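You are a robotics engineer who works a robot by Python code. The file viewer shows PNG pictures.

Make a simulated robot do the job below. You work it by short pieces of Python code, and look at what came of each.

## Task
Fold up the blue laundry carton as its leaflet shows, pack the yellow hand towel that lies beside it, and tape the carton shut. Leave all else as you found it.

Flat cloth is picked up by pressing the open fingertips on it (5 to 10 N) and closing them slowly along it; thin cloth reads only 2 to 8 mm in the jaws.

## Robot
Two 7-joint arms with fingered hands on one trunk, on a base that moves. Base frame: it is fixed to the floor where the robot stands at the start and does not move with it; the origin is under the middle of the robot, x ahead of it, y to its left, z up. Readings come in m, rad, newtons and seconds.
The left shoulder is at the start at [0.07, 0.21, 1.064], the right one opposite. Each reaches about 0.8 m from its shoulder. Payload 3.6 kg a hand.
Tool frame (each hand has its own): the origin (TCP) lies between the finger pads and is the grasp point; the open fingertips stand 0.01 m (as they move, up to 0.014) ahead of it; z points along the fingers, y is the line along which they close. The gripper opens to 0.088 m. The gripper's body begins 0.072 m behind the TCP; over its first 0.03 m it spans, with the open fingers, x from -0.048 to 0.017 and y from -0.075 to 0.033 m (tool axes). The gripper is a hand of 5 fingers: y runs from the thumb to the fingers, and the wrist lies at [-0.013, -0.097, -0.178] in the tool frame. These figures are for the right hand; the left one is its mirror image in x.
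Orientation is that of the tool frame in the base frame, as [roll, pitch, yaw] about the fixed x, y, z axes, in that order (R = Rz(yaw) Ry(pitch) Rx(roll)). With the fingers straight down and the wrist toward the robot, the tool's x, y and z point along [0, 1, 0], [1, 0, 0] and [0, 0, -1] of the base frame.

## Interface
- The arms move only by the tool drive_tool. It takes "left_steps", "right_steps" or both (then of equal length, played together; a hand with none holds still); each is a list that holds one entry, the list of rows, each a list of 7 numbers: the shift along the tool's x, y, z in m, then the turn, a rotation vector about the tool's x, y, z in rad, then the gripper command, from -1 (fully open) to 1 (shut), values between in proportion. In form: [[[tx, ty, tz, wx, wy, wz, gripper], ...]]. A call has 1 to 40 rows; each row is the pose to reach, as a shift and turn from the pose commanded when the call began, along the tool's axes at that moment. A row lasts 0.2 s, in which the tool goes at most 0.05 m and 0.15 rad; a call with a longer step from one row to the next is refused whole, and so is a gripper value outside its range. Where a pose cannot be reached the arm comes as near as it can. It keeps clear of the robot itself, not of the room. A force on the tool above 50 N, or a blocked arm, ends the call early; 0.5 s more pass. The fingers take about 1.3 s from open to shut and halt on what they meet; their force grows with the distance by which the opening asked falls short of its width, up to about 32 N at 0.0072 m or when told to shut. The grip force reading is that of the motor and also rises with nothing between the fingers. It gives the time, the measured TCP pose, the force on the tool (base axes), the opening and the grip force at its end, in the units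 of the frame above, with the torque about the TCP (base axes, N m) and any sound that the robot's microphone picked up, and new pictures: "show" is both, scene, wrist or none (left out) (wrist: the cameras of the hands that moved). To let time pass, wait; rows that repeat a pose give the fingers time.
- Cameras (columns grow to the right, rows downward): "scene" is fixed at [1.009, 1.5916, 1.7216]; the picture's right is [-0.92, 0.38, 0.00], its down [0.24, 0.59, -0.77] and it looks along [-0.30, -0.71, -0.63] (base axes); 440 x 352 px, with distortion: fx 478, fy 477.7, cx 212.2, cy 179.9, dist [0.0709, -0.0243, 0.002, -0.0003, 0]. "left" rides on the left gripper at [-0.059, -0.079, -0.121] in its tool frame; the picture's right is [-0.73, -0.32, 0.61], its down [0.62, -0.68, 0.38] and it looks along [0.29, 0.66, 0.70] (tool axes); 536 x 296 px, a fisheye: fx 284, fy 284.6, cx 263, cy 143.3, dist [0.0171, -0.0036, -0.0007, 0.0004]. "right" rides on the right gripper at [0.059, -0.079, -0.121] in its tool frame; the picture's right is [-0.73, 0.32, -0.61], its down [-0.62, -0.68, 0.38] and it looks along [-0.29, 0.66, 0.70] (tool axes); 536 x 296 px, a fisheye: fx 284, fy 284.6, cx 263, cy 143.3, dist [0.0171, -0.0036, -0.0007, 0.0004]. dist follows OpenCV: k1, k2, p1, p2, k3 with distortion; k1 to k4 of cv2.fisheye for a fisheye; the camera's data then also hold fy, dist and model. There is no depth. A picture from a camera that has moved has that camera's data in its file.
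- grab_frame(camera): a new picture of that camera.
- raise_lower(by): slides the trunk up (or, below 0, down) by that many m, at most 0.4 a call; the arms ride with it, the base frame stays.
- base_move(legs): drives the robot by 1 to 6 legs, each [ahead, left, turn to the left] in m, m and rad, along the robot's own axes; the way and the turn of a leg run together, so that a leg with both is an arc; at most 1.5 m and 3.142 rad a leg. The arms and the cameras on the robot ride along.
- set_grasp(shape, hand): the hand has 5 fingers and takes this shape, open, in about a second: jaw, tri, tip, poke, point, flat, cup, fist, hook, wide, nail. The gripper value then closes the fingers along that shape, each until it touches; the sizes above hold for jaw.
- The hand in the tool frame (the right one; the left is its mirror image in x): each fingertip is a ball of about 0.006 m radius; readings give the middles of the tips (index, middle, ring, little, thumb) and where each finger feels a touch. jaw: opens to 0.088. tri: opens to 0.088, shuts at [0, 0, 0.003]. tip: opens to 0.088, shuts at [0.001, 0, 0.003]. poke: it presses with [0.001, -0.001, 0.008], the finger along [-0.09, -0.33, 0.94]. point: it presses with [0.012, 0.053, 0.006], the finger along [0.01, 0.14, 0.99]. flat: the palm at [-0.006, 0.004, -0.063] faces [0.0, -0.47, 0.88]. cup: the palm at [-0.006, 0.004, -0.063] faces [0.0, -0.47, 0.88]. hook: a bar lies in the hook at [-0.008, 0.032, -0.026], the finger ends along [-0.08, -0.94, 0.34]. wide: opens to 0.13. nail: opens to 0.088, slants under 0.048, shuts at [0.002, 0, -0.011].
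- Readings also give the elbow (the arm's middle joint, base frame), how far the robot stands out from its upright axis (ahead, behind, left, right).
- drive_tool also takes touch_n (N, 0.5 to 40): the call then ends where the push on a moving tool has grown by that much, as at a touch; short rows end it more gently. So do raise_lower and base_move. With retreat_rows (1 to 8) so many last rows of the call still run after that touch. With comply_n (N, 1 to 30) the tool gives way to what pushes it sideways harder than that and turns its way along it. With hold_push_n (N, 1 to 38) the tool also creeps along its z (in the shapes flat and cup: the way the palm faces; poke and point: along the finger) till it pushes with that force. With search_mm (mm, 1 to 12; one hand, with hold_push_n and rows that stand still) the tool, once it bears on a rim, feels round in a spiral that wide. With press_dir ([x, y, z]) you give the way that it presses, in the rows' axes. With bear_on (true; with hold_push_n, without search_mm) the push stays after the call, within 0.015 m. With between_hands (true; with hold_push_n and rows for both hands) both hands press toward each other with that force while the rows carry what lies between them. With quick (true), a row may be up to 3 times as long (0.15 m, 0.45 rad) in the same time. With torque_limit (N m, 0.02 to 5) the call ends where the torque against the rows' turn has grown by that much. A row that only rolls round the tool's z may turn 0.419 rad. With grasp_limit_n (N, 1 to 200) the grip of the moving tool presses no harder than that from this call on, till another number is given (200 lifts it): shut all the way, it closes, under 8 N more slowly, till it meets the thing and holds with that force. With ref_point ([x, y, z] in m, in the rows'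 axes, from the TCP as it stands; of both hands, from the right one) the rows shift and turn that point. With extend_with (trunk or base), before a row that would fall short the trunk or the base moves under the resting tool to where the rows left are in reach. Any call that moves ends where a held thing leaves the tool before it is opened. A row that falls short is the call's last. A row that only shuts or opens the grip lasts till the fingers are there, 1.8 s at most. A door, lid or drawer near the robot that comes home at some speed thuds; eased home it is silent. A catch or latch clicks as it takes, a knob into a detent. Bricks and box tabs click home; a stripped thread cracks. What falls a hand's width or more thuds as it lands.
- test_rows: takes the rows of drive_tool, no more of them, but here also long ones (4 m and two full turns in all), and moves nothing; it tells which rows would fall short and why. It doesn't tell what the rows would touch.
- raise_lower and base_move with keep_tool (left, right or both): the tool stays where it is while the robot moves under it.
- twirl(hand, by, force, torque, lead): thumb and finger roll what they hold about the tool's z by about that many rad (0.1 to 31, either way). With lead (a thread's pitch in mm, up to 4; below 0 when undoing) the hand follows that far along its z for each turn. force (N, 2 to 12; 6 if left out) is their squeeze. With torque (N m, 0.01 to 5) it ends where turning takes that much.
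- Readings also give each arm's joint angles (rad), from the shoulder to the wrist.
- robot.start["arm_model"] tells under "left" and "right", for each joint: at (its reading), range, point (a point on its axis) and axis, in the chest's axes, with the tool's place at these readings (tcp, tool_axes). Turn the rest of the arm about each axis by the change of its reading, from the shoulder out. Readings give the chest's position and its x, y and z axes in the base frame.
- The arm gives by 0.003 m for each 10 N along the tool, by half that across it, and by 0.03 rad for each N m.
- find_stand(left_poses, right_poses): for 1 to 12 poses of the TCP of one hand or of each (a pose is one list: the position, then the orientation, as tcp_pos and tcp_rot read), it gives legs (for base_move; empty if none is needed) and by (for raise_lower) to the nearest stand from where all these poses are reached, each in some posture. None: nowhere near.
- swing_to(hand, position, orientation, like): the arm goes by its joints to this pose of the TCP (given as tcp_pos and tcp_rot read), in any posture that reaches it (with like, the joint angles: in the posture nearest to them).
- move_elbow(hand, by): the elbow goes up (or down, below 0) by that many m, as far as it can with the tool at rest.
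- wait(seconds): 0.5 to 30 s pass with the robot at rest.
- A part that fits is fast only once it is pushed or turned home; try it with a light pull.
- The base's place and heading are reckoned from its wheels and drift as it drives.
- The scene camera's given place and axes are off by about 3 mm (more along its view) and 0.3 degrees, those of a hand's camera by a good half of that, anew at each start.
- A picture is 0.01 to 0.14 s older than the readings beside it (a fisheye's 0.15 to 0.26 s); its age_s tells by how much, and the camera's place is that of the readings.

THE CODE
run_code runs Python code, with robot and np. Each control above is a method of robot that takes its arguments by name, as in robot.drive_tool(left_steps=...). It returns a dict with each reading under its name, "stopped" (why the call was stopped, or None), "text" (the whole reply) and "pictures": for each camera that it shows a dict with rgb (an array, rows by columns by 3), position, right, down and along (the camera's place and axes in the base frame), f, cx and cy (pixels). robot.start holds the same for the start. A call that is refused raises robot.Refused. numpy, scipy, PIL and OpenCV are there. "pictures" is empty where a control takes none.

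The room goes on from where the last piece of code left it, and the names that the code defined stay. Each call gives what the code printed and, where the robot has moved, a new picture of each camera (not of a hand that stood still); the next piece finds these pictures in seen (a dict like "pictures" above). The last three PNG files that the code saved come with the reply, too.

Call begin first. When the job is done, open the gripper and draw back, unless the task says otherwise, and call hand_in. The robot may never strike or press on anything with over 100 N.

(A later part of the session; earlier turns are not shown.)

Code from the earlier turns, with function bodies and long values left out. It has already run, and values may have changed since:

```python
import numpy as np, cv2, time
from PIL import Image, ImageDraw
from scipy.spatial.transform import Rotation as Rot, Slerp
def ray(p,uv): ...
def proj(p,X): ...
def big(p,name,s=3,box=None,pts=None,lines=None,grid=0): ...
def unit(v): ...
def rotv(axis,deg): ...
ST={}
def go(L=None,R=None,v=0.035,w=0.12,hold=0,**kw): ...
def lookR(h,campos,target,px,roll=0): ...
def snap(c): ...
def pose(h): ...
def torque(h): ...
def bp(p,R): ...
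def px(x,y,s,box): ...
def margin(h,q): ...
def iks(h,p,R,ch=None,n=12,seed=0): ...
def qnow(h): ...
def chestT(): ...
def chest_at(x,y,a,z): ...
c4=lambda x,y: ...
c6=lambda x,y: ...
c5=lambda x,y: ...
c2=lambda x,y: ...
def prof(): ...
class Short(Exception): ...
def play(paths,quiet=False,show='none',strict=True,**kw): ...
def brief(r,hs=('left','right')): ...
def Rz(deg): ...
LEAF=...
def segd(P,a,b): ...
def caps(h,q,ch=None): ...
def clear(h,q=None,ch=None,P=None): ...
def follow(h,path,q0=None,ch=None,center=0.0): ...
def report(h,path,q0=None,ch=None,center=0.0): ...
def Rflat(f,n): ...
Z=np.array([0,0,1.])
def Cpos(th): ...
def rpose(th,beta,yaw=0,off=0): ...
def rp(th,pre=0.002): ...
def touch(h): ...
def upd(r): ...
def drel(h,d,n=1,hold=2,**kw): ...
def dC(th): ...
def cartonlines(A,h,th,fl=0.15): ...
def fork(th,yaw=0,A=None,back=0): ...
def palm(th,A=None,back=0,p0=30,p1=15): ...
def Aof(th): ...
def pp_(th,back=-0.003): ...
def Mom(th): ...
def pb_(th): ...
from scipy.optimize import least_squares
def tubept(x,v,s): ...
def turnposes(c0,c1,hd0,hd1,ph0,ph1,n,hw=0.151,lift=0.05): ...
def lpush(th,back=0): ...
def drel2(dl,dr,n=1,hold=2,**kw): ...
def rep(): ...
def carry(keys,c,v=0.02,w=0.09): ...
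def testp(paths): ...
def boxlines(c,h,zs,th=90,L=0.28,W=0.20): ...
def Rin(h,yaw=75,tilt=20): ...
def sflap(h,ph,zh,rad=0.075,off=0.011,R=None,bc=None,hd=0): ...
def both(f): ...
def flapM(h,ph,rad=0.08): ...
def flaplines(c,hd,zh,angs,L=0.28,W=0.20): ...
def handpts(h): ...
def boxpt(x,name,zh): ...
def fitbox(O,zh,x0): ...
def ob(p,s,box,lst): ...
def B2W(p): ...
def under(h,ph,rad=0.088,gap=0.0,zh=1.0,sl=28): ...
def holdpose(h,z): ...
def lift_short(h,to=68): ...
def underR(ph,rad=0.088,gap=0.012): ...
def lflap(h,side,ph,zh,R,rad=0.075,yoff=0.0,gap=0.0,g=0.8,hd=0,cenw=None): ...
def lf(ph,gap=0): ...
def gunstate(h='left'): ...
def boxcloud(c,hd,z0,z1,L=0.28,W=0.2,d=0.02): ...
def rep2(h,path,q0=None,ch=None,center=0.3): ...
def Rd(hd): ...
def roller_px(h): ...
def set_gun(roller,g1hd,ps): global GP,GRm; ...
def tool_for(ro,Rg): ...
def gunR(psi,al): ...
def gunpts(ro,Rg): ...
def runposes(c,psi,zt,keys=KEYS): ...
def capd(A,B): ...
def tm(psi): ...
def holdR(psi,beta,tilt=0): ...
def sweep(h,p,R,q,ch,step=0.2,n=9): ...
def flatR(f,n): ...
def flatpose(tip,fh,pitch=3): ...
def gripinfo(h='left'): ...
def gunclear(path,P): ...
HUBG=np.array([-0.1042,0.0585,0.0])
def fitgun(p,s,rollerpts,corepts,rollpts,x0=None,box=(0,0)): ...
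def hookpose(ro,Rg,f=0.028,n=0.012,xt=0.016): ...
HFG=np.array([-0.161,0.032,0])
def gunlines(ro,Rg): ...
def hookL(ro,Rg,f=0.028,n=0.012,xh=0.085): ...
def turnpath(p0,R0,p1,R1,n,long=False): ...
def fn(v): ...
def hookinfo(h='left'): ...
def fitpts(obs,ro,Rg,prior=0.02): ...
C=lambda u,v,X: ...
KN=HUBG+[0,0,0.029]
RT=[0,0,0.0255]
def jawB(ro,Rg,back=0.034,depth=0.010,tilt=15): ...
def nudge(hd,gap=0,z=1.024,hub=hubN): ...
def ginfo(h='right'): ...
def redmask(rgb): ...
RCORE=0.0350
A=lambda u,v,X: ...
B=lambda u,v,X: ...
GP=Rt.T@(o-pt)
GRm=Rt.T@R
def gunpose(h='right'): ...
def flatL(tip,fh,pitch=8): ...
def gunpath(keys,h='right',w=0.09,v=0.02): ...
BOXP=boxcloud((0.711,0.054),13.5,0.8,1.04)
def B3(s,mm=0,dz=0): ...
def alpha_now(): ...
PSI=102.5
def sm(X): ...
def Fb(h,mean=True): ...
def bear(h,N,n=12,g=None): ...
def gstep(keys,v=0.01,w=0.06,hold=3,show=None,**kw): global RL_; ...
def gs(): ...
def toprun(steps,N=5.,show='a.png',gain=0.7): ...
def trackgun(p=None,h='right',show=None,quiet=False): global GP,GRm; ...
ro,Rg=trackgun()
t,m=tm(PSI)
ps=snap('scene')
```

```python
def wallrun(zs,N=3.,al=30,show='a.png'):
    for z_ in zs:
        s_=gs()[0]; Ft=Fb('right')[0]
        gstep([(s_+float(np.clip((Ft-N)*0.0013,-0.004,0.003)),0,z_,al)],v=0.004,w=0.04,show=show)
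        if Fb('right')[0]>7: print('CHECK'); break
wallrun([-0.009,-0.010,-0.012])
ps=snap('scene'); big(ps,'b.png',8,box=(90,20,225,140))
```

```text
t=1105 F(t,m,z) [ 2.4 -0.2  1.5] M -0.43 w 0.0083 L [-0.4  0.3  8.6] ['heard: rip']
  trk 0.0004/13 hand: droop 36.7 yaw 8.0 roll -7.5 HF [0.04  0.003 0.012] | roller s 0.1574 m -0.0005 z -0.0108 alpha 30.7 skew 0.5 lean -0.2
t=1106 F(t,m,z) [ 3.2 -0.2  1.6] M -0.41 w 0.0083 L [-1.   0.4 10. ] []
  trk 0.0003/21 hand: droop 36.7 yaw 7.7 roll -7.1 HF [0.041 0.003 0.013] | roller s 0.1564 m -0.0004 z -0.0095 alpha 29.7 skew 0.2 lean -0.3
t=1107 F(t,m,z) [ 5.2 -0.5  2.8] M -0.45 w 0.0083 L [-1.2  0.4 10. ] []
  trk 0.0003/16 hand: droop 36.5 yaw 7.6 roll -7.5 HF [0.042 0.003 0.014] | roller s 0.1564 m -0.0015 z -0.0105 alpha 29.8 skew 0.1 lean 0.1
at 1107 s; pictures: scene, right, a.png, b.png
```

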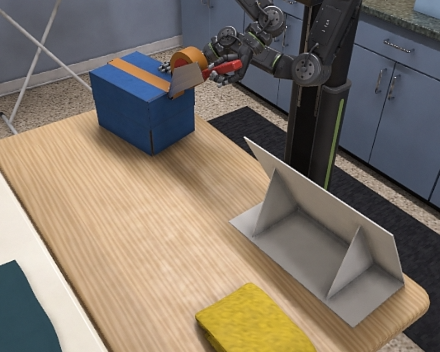

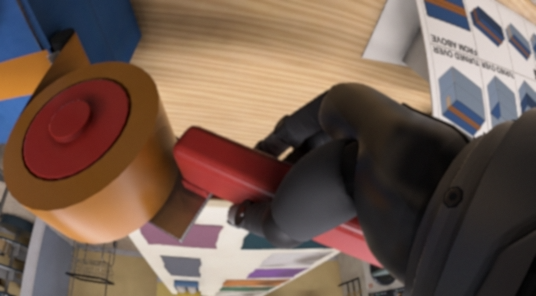

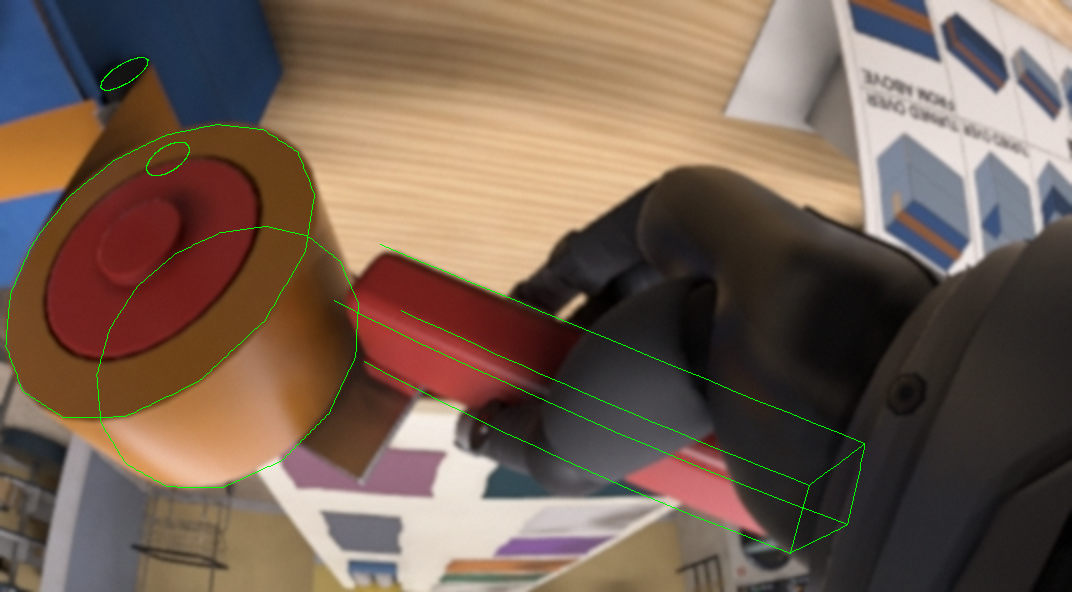

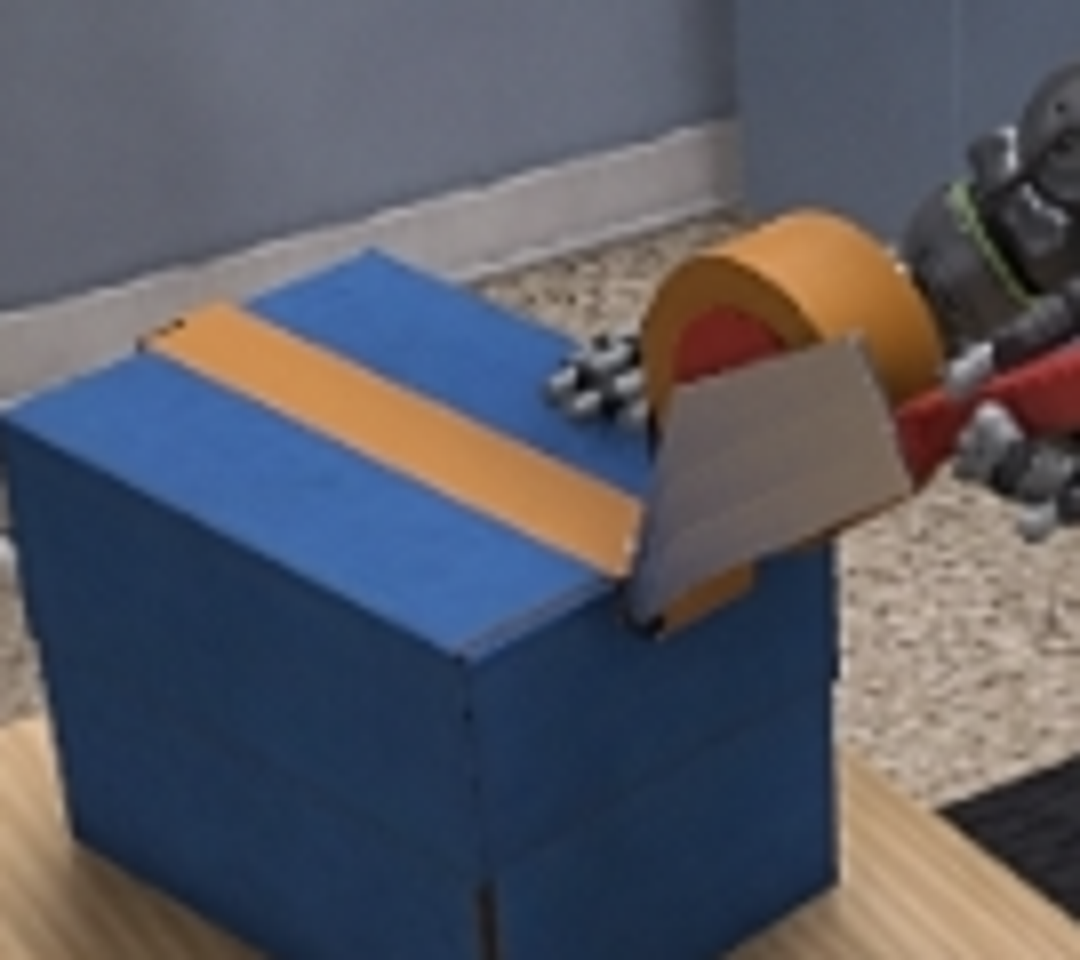

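```python
wallrun([-0.020,-0.030],N=3)
ps=snap('scene'); big(ps,'b.png',8,box=(90,20,225,140))
```

```text
t=1109 F(t,m,z) [ 6.7 -0.1  5. ] M -0.26 w 0.0082 L [-1.3  0.6 10. ] []
  trk 0.0003/21 hand: droop 36.4 yaw 4.4 roll -10.0 HF [ 0.042 -0.001  0.012] | roller s 0.1550 m -0.0019 z -0.0095 alpha 26.8 skew -1.0 lean 2.5
t=1112 F(t,m,z) [11.8  1.4  9.2] M 0.05 w 0.0095 L [-5.2  0.1 10.2] []
  trk 0.0003/0 hand: droop 35.7 yaw 2.9 roll -13.7 HF [ 0.037 -0.006  0.009] | roller s 0.1561 m -0.0034 z -0.0141 alpha 28.0 skew -1.2 lean 3.6
CHECK
at 1112 s; pictures: scene, right, left, a.png, b.png
```

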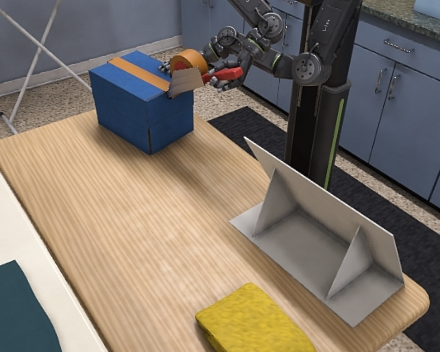

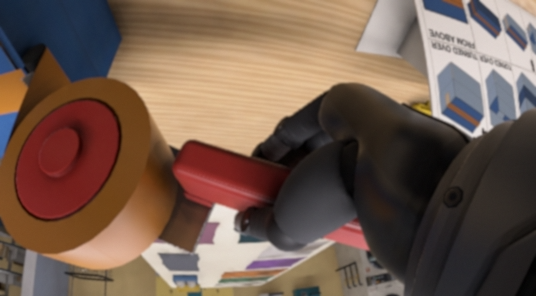

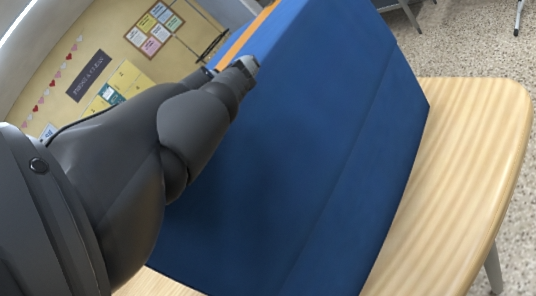

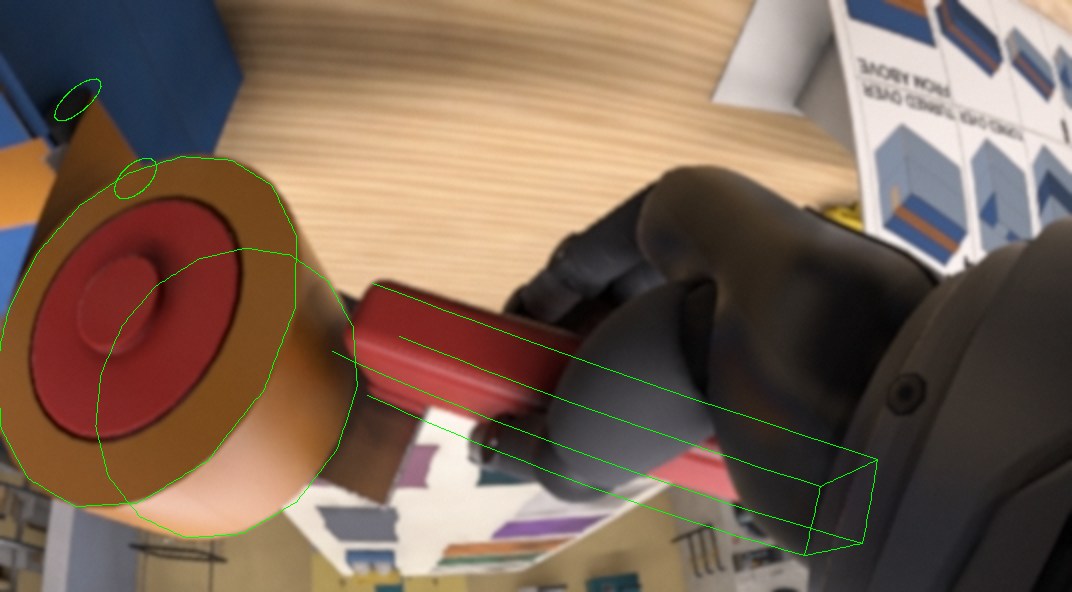

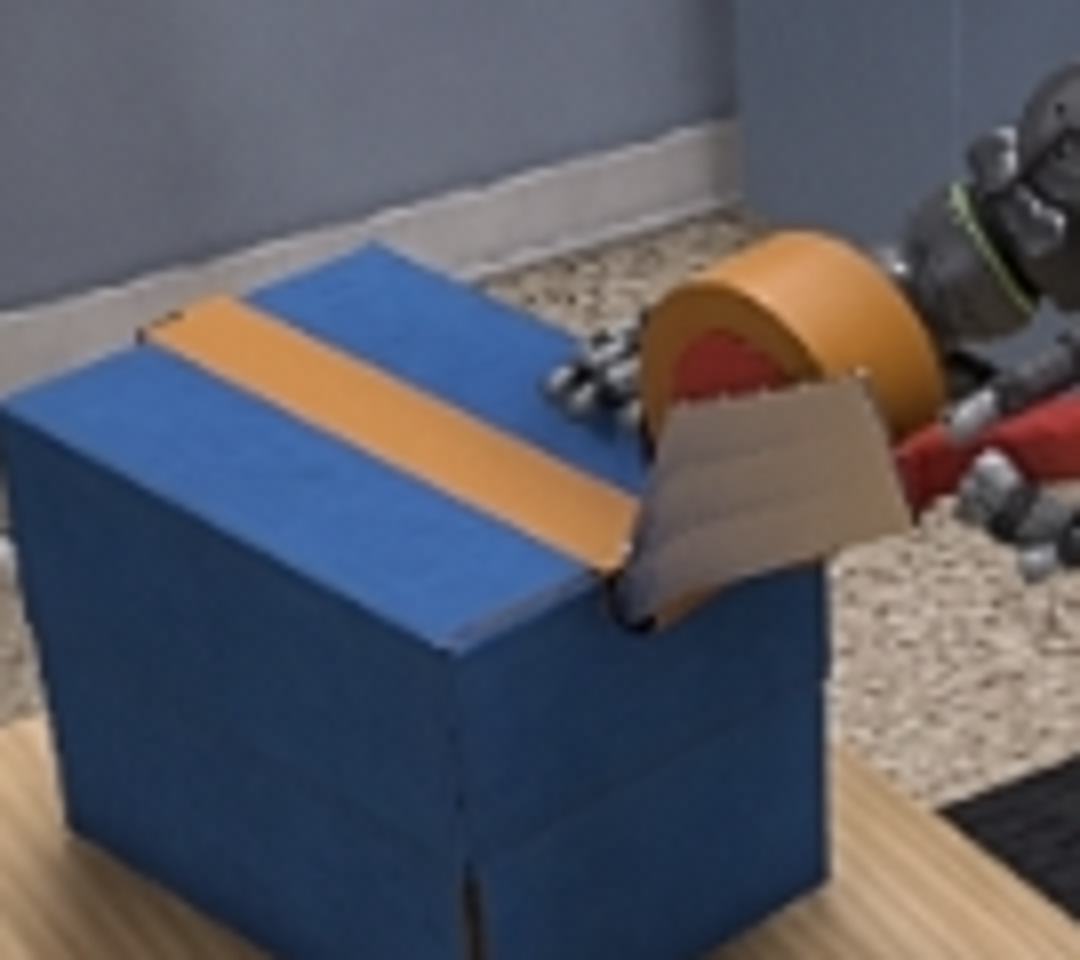

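```python
p,R=pose('right'); ro,Rg=gunpose()
go(R=[(p+0.010*t+0.016*Z,R,1)],v=0.004,hold=3,quiet=True); print(Fb('right')+[0,0,4],torque('right')@-m); trackgun(); ginfo()
ps=snap('scene'); pr=snap('right'); big(ps,'b.png',16,box=(150,55,210,115),lines=gunlines(*gunpose())[8:]); big(pr,'a.png',8,box=(0,0,120,110))
```

```text
[0.1 0.4 0. ] -0.21115378885356015
  trk 0.0000/0 hand: droop -69.2 yaw -12.0 roll -47.9 HF [ 0.021 -0.018 -0.052] | roller s 0.4001 m -0.1885 z 0.1464 alpha -144.4 skew 10.7 lean 73.9
 w 0.0094 gf 32.1 F [ 0.6 -0.4 -4.7] M [ 0.22  0.   -0.03] 
  touch [[0.005, 0.0161, 0.0046], [-0.0062, 0.0069, -0.0003], None, None, [0.0118, -0.0067, 0.0004]] 
  tips [[0.0039, 0.0182, 0.0053], [-0.008, 0.0069, 0.0031], [-0.0238, -0.0013, -0.0028], [-0.0361, 0.0327, -0.0089], [0.0139, -0.009, -0.0003]]
at 1114 s; pictures: scene, right, b.png, a.png
```

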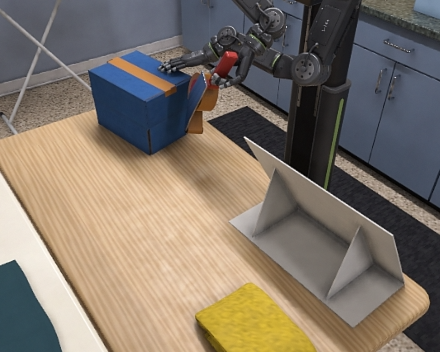

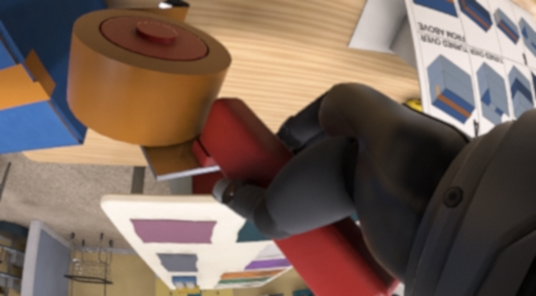

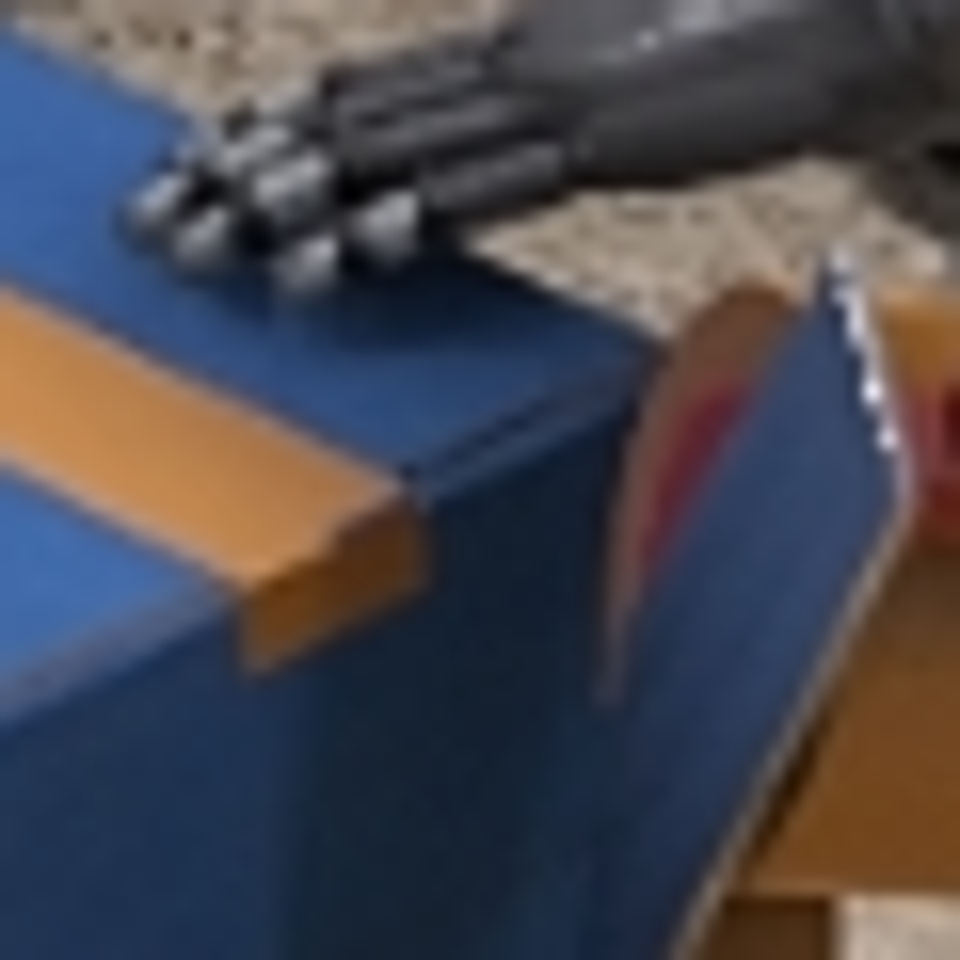

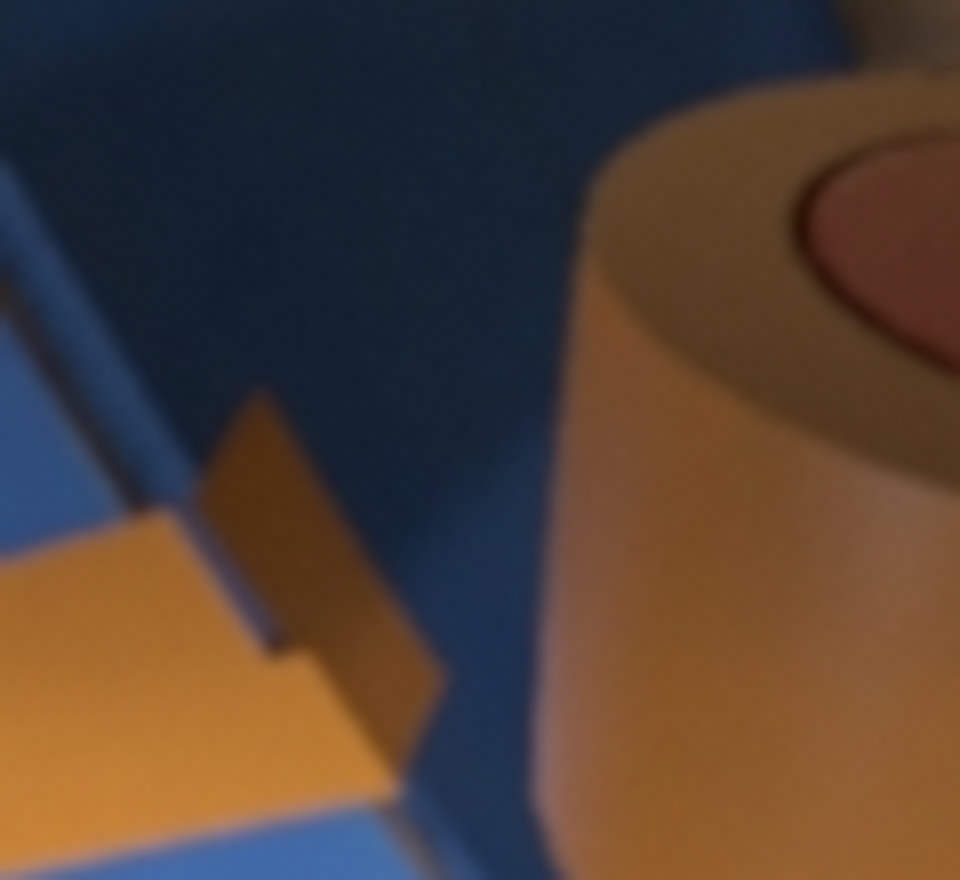

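```python
big(pr,'a.png',3,box=(40,0,420,296),grid=20); big(ps,'b.png',9,box=(160,30,270,145),grid=10)
```

```text
at 1114 s; pictures: a.png, b.png
```

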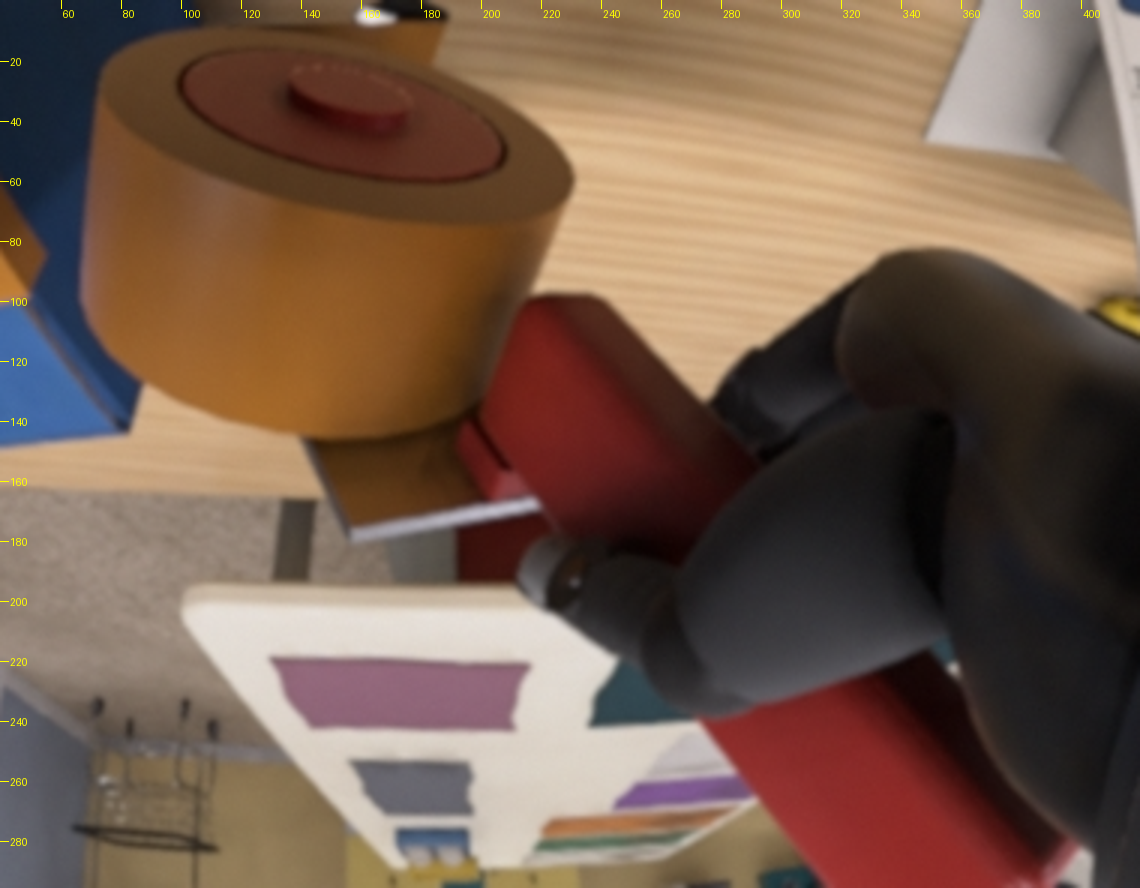

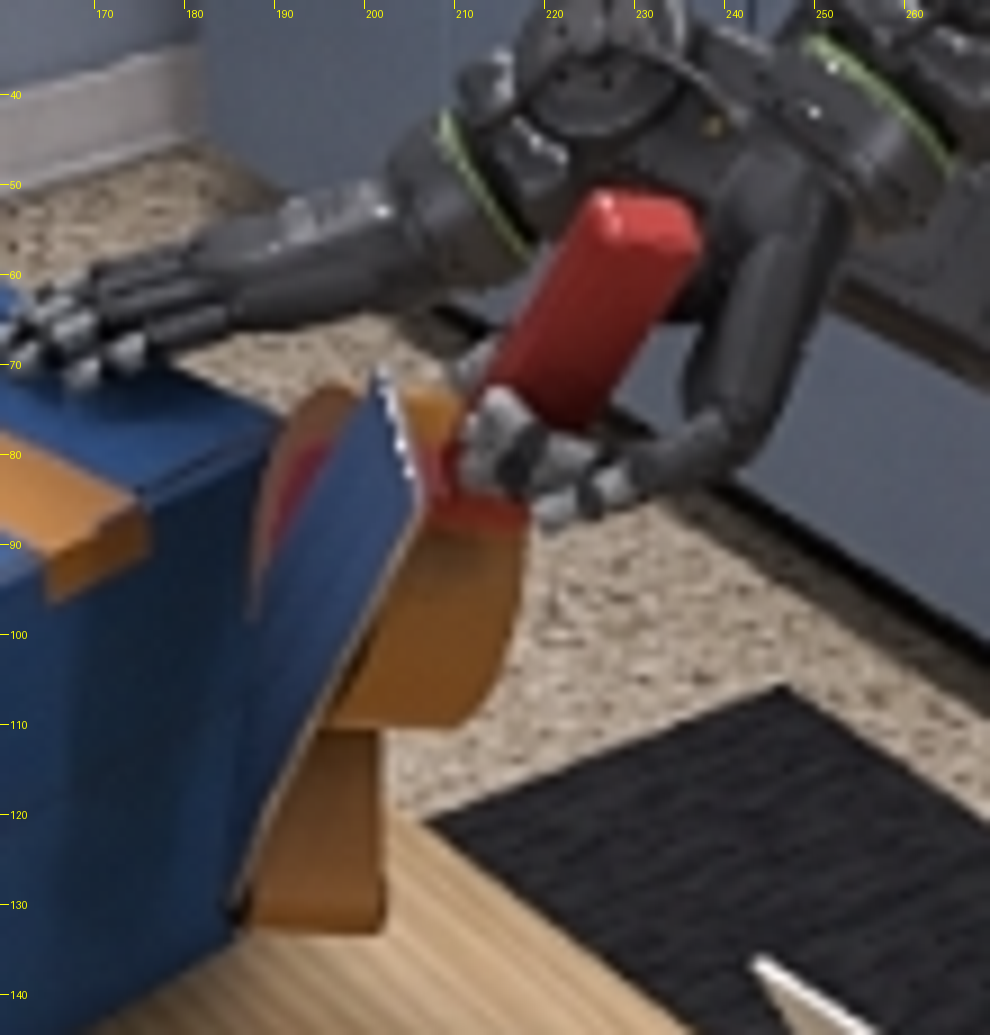

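```python
A=lambda u,v,X:(pr,px(u,v,3,(40,0)),X); B=lambda u,v,X:(ps,px(u,v,9,(160,30)),X)
pt,Rt=pose('right'); R0=gunR(PSI,70); o0=pt-R0@(HFG+[-0.04,0,0])
obs=[A(350,90,KN),A(415,8,RT),A(605,293,[-0.161,0.022,0.0155]),A(525,297,[-0.161,0.042,0.0155]),B(240,918,[0,0,-0.025]),B(378,915,RT),B(645,210,[-0.289,0.032,0])]
o,R=fitpts(obs,o0,R0); GP=Rt.T@(o-pt); GRm=Rt.T@R
g1=GRm[:,0]; print('droop %.1f yaw %.1f roll %.1f'%(np.degrees(np.arctan2(g1[2],g1[0])),np.degrees(np.arcsin(g1[1])),np.degrees(np.arcsin(GRm[1,2]))),GP+GRm@HFG, sm(o),'alpha',alpha_now(),R[:,2]@t,R[2,2])
for k in (0,1,4): print(k,R.T@(pt+Rt@np.array(ST['right_touch'][k])-o)-HFG)
big(pr,'a.png',2,lines=gunlines(o,R))
```

```text
res px [4.2, 1.4, 1.8, 2.9, 2.1, 1.5, 2.2] roller [0.675  0.3099 0.9154] g1 [ 0.155 -0.451 -0.879] g3 [-0.947  0.187 -0.263]
droop 33.8 yaw 36.1 roll 14.6 [0.0385 0.0346 0.0055] [0.2582, 0.0272, -0.0896] alpha 61.699459463130914 0.3877634853093116 -0.2626093470771134
0 [-0.0338 -0.0073 -0.0164]
1 [-0.0489 -0.0076 -0.0186]
4 [-0.0445  0.0143 -0.0159]
at 1114 s; pictures: a.png
```

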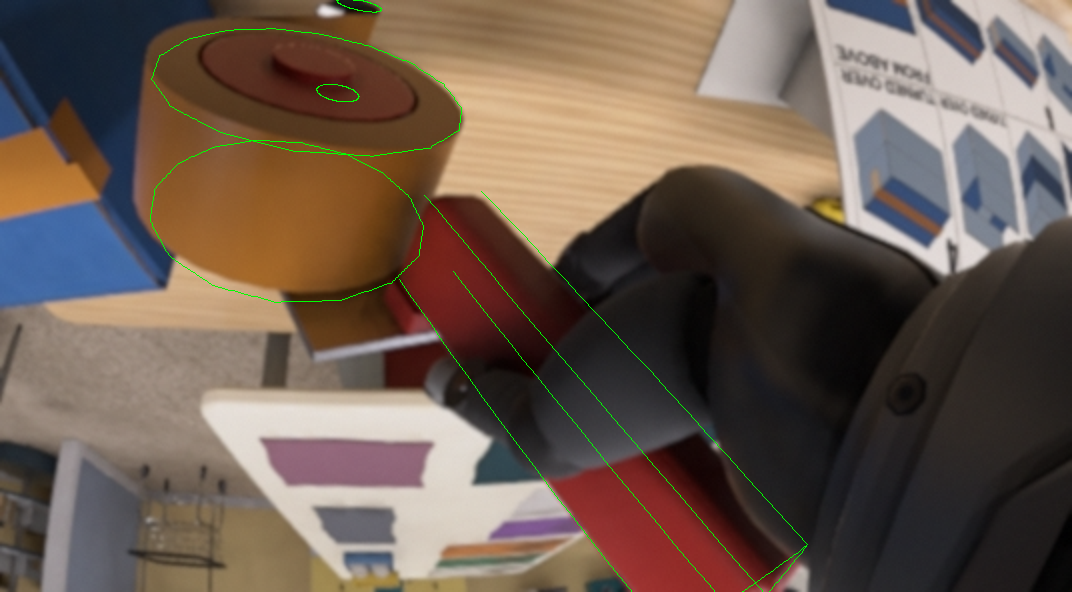

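```python
def sounds(r): return [l for l in r['text'].split('\n') if 'heard' in l]
pt,Rt=pose('right')
path=[(pt+np.array([0.02,-0.0,0.03])*u,rotv(m,75*u)@Rt,1) for u in np.linspace(0,1,21)[1:]]; rep2('right',path); testp({'right':path}); print(gunclear(path,LEAF))
ims=[]
for a,b in((0,7),(7,14),(14,20)):
    r=play({'right':path[a:b]+[path[b-1]]*2},quiet=True); print(sounds(r)); ginfo(); ims.append(snap('right')['rgb'])
    if ST['right_touch'][4] is None: break
Image.fromarray(np.vstack(ims)).save('a.png')
```

```text
right err 0.000 0.000 marg 0.04 leaf 0.165 box 0.147 qend [ 0.97  0.31 -1.33  1.93  0.24 -0.85 -0.14]
20 rows: every row is in reach
0.035
[]
 w 0.0098 gf 32.1 F [ 1.1  0.2 -3.8] M [ 0.25 -0.01  0.01] 
  touch [[0.0059, 0.0119, 0.0049], [-0.0063, 0.0114, -0.0031], [-0.0222, 0.0105, -0.0147], None, [-0.002, -0.0104, 0.0012]] 
  tips [[0.0062, 0.0154, 0.0042], [-0.0077, 0.0065, 0.0015], [-0.0214, -0.0001, -0.0023], [-0.0361, 0.0327, -0.0089], [-0.0022, -0.014, 0.0018]]
[]
 w 0.0086 gf 32.0 F [ 0.7  0.1 -4. ] M [ 0.16 -0.03  0.01] 
  touch [[0.0058, 0.0109, 0.005], [-0.006, 0.0111, -0.0036], [-0.0216, 0.0085, -0.0152], None, [-0.0016, -0.0105, 0.0023]] 
  tips [[0.006, 0.0137, 0.004], [-0.0077, 0.0065, 0.0015], [-0.0228, -0.0007, -0.0018], [-0.0361, 0.0327, -0.0089], [-0.0018, -0.0137, 0.0018]]
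[]
 w 0.0090 gf 31.6 F [-0.2  1.5 -4.7] M [ 0.03 -0.05 -0.01] 
  touch [[0.0048, 0.0115, 0.0038], [-0.0058, 0.01, -0.0038], [-0.0223, 0.0091, -0.0148], None, [-0.0008, -0.0116, 0.0018]] 
  tips [[0.0062, 0.0132, 0.0041], [-0.0076, 0.0058, 0.0021], [-0.0222, -0.0008, -0.0027], [-0.0361, 0.0327, -0.0089], [-0.0005, -0.0152, 0.0022]]
at 1122 s; pictures: scene, right, left, a.png
```

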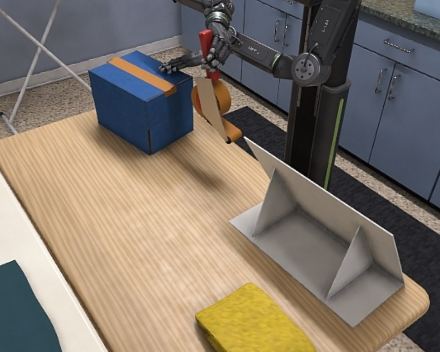

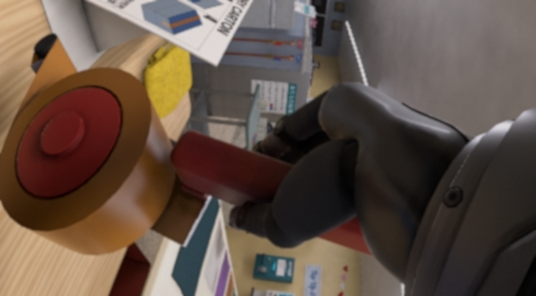

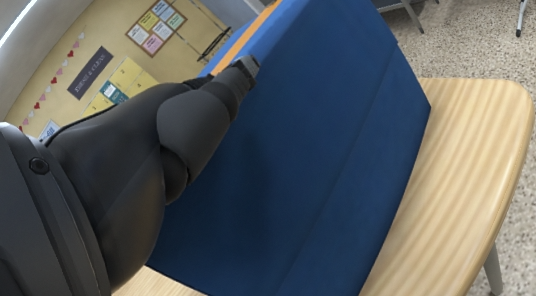

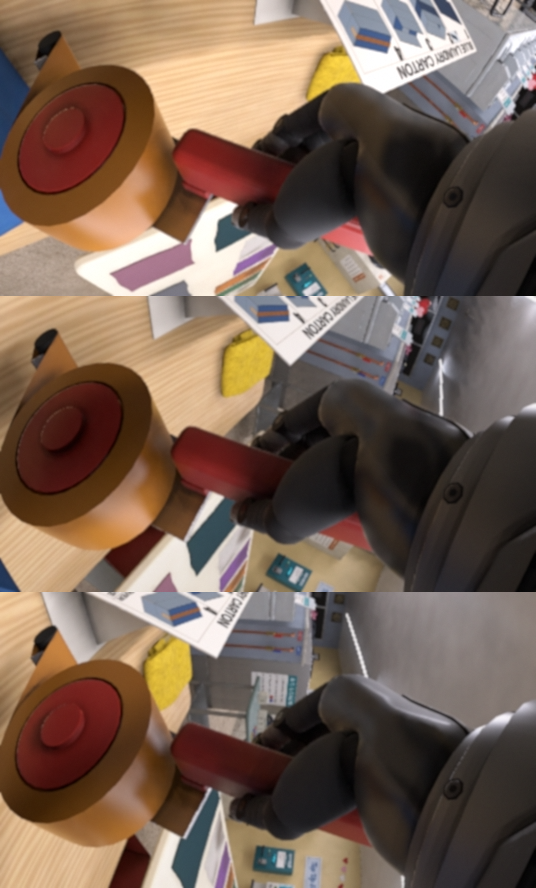

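```python
def seat(droop=36,yaw=5,roll=-9,HF=(0.041,0,0.012)):
    global GP,GRm
    d,y=np.radians([droop,yaw]); g1=np.array([np.cos(d)*np.cos(y),np.sin(y),np.sin(d)*np.cos(y)]); g2=np.array([0,-1.,0]); g2=unit(g2-g1*(g2@g1)); R=np.array([g1,g2,np.cross(g1,g2)]).T
    Rs=[rotv(g1,s_*roll)@R for s_ in(1,-1)]; GRm=min(Rs,key=lambda A:abs(np.degrees(np.arcsin(A[1,2]))-roll)); GP=np.array(HF)-GRm@HFG
seat(); ro,Rg=trackgun(show='b.png'); print(ro)
p,R=pose('left'); go(L=[(p+[0,0,0.04],R,-1)],v=0.015,quiet=True)
cam=ro-0.17*m+[0,0,0.01]
for roll in (0,-45,45,90):
    pc,Rc=lookR('left',cam,ro,(380,170),roll); s=iks('left',pc,Rc,n=3); print(roll,pc.round(2),[(round(margin('left',q),2),q.round(1).tolist(),round(capd(caps('left',q),caps('right',qnow('right'))),3),clear('left',q,None,BOXP)) for q in s[:1]])
```

```text
trk 0.0003/27 hand: droop 37.1 yaw 4.0 roll -10.0 HF [ 0.043 -0.001  0.01 ] | roller s 0.4016 m 0.0203 z -0.0435 alpha 104.8 skew -0.1 lean -1.1
[0.6372 0.4483 0.9615]
0 [0.6  0.5  0.95] [(0.44, [-0.4, 0.0, 0.0, 1.6, 0.6, 0.6, 0.2], np.float64(0.202), np.float64(0.25))]
-45 [0.6  0.47 0.91] []
45 [0.6  0.49 0.99] [(0.47, [-0.5, 0.1, 0.0, 1.8, 0.5, 0.4, -0.5], np.float64(0.136), np.float64(0.249))]
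90 [0.61 0.46 1.02] [(0.51, [-0.2, 0.7, -0.7, 2.0, -1.5, -0.9, 1.0], np.float64(0.083), np.float64(0.224))]
at 1124 s; pictures: scene, left, b.png
```

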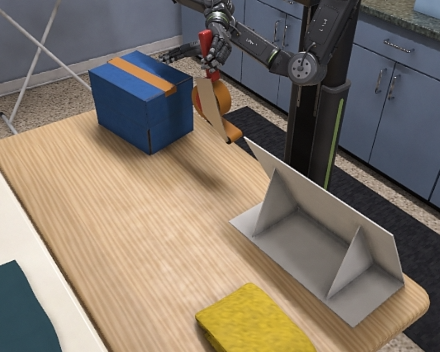

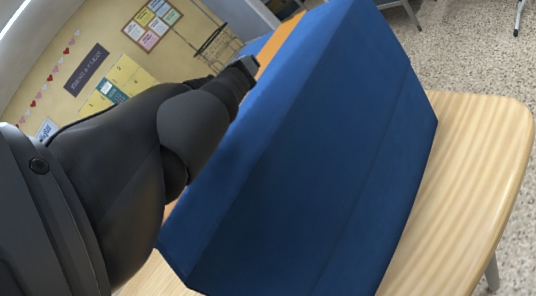

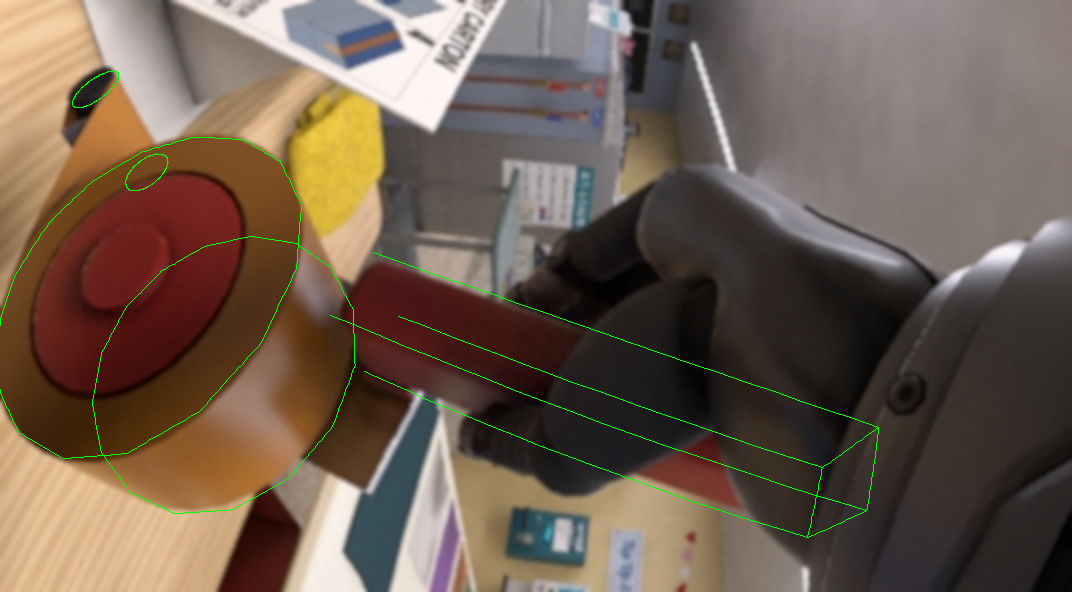

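```python
import inspect
S=snap('scene'); big(S,'a.png',3)
Lp=snap('left'); big(Lp,'b.png',2)
trackgun(show='c.png')
print(qnow('right').round(2), qnow('left').round(2))
```

```text
trk 0.0003/25 hand: droop 37.0 yaw 4.4 roll -8.9 HF [ 0.043 -0.001  0.01 ] | roller s 0.4035 m 0.0212 z -0.0424 alpha 105.3 skew 1.0 lean -0.8
[ 1.15  0.32 -1.52  1.93  0.18 -0.83  0.11] [ 0.42  0.1  -1.28  1.81 -0.33 -1.18  0.93]
at 1124 s; pictures: a.png, b.png, c.png
```

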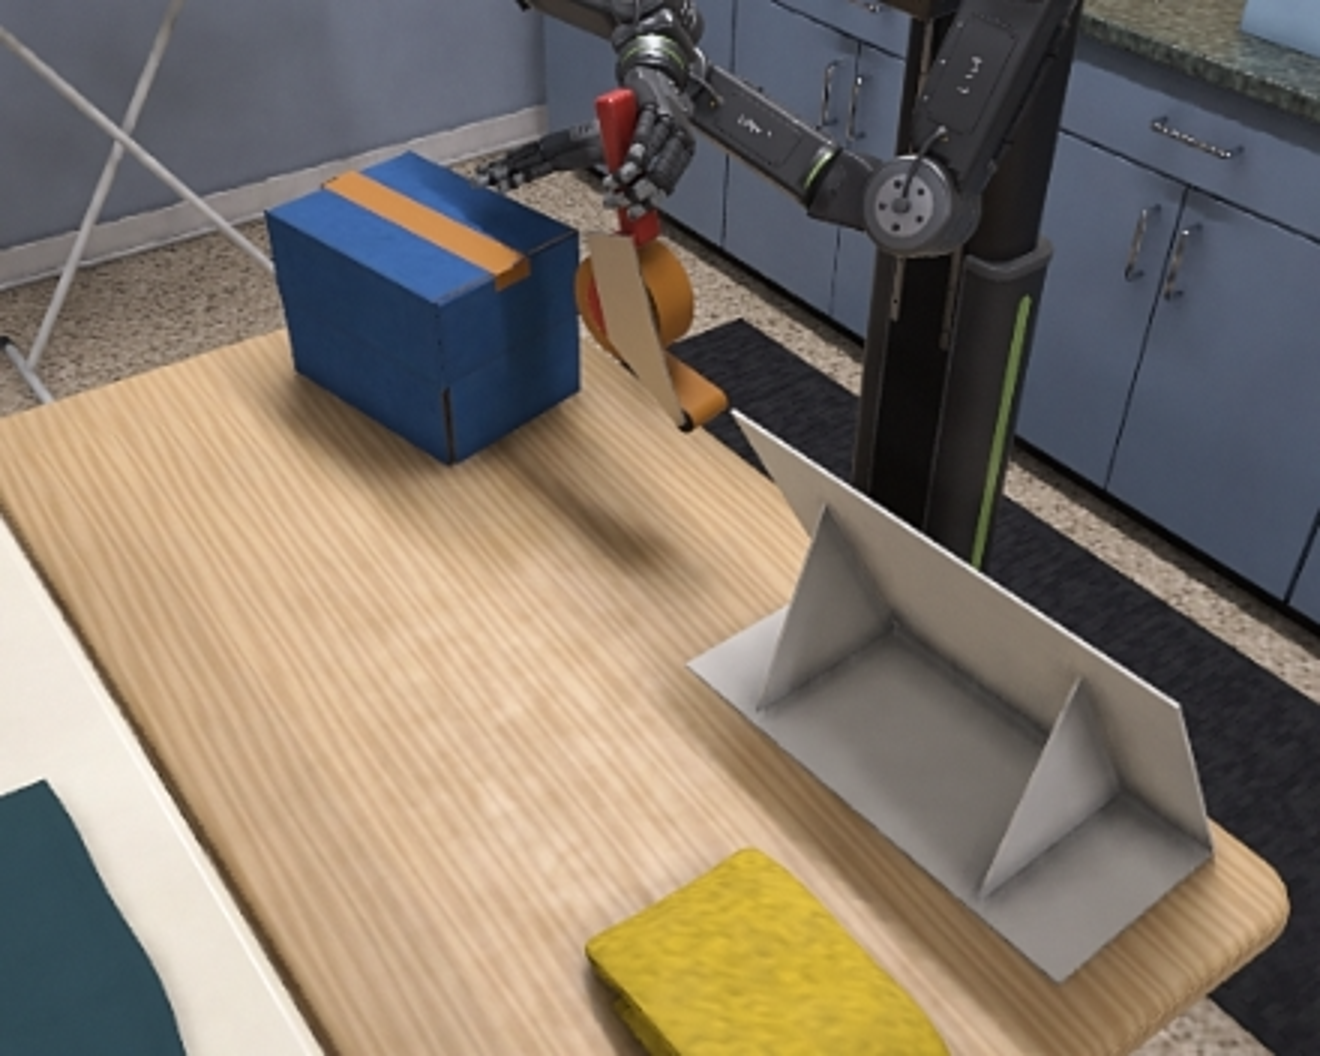

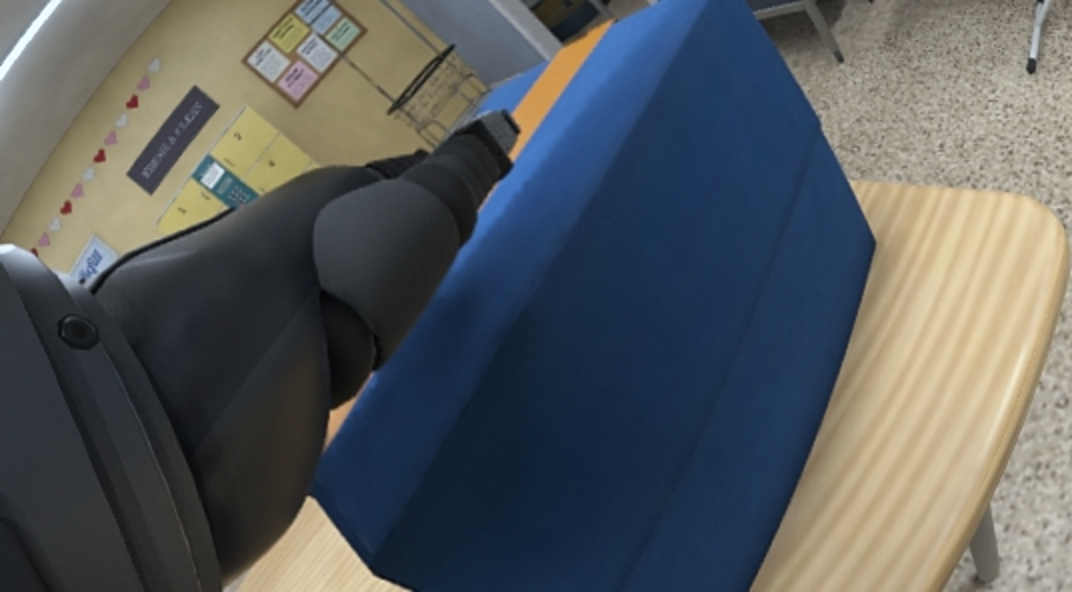

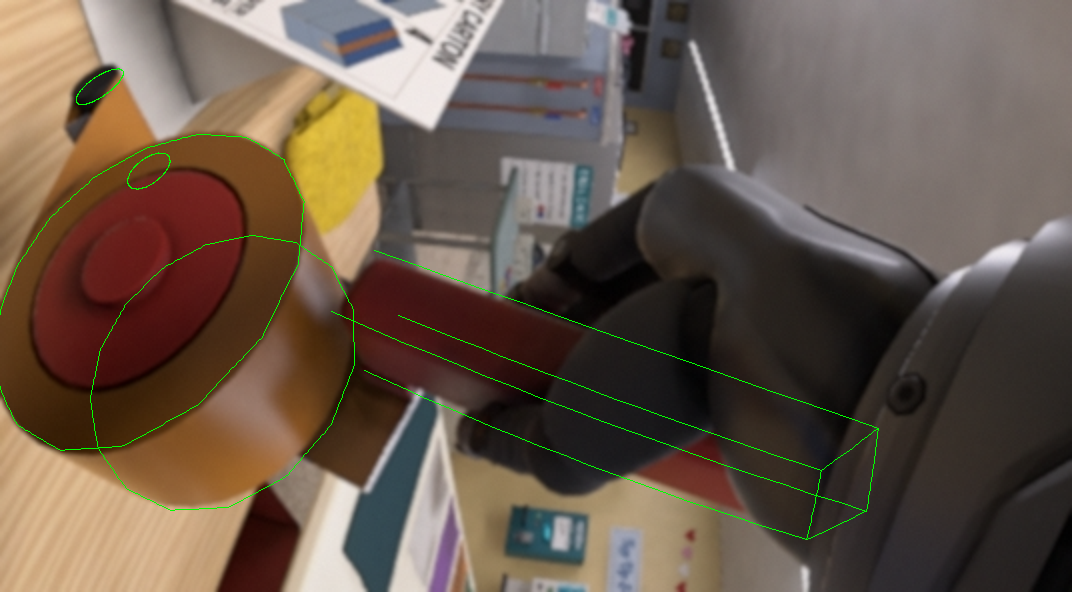

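```python
Rp=snap('right'); big(Rp,'a.png',10,box=(10,15,110,95))
big(S,'b.png',10,box=(180,65,260,155))
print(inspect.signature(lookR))
ro,Rg=gunpose(); print(ro,Rg.round(3))
for nm,uv in [('a',(590/3,235/3)),('b',(635/3,237/3)),('c',(680/3,425/3))]:
    pass
print([k for k in S.keys()])
```

```text
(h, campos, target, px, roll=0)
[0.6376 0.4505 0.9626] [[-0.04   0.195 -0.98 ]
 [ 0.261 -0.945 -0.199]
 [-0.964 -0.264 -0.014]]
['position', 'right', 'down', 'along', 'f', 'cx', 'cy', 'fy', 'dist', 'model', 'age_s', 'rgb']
at 1124 s; pictures: a.png, b.png
```

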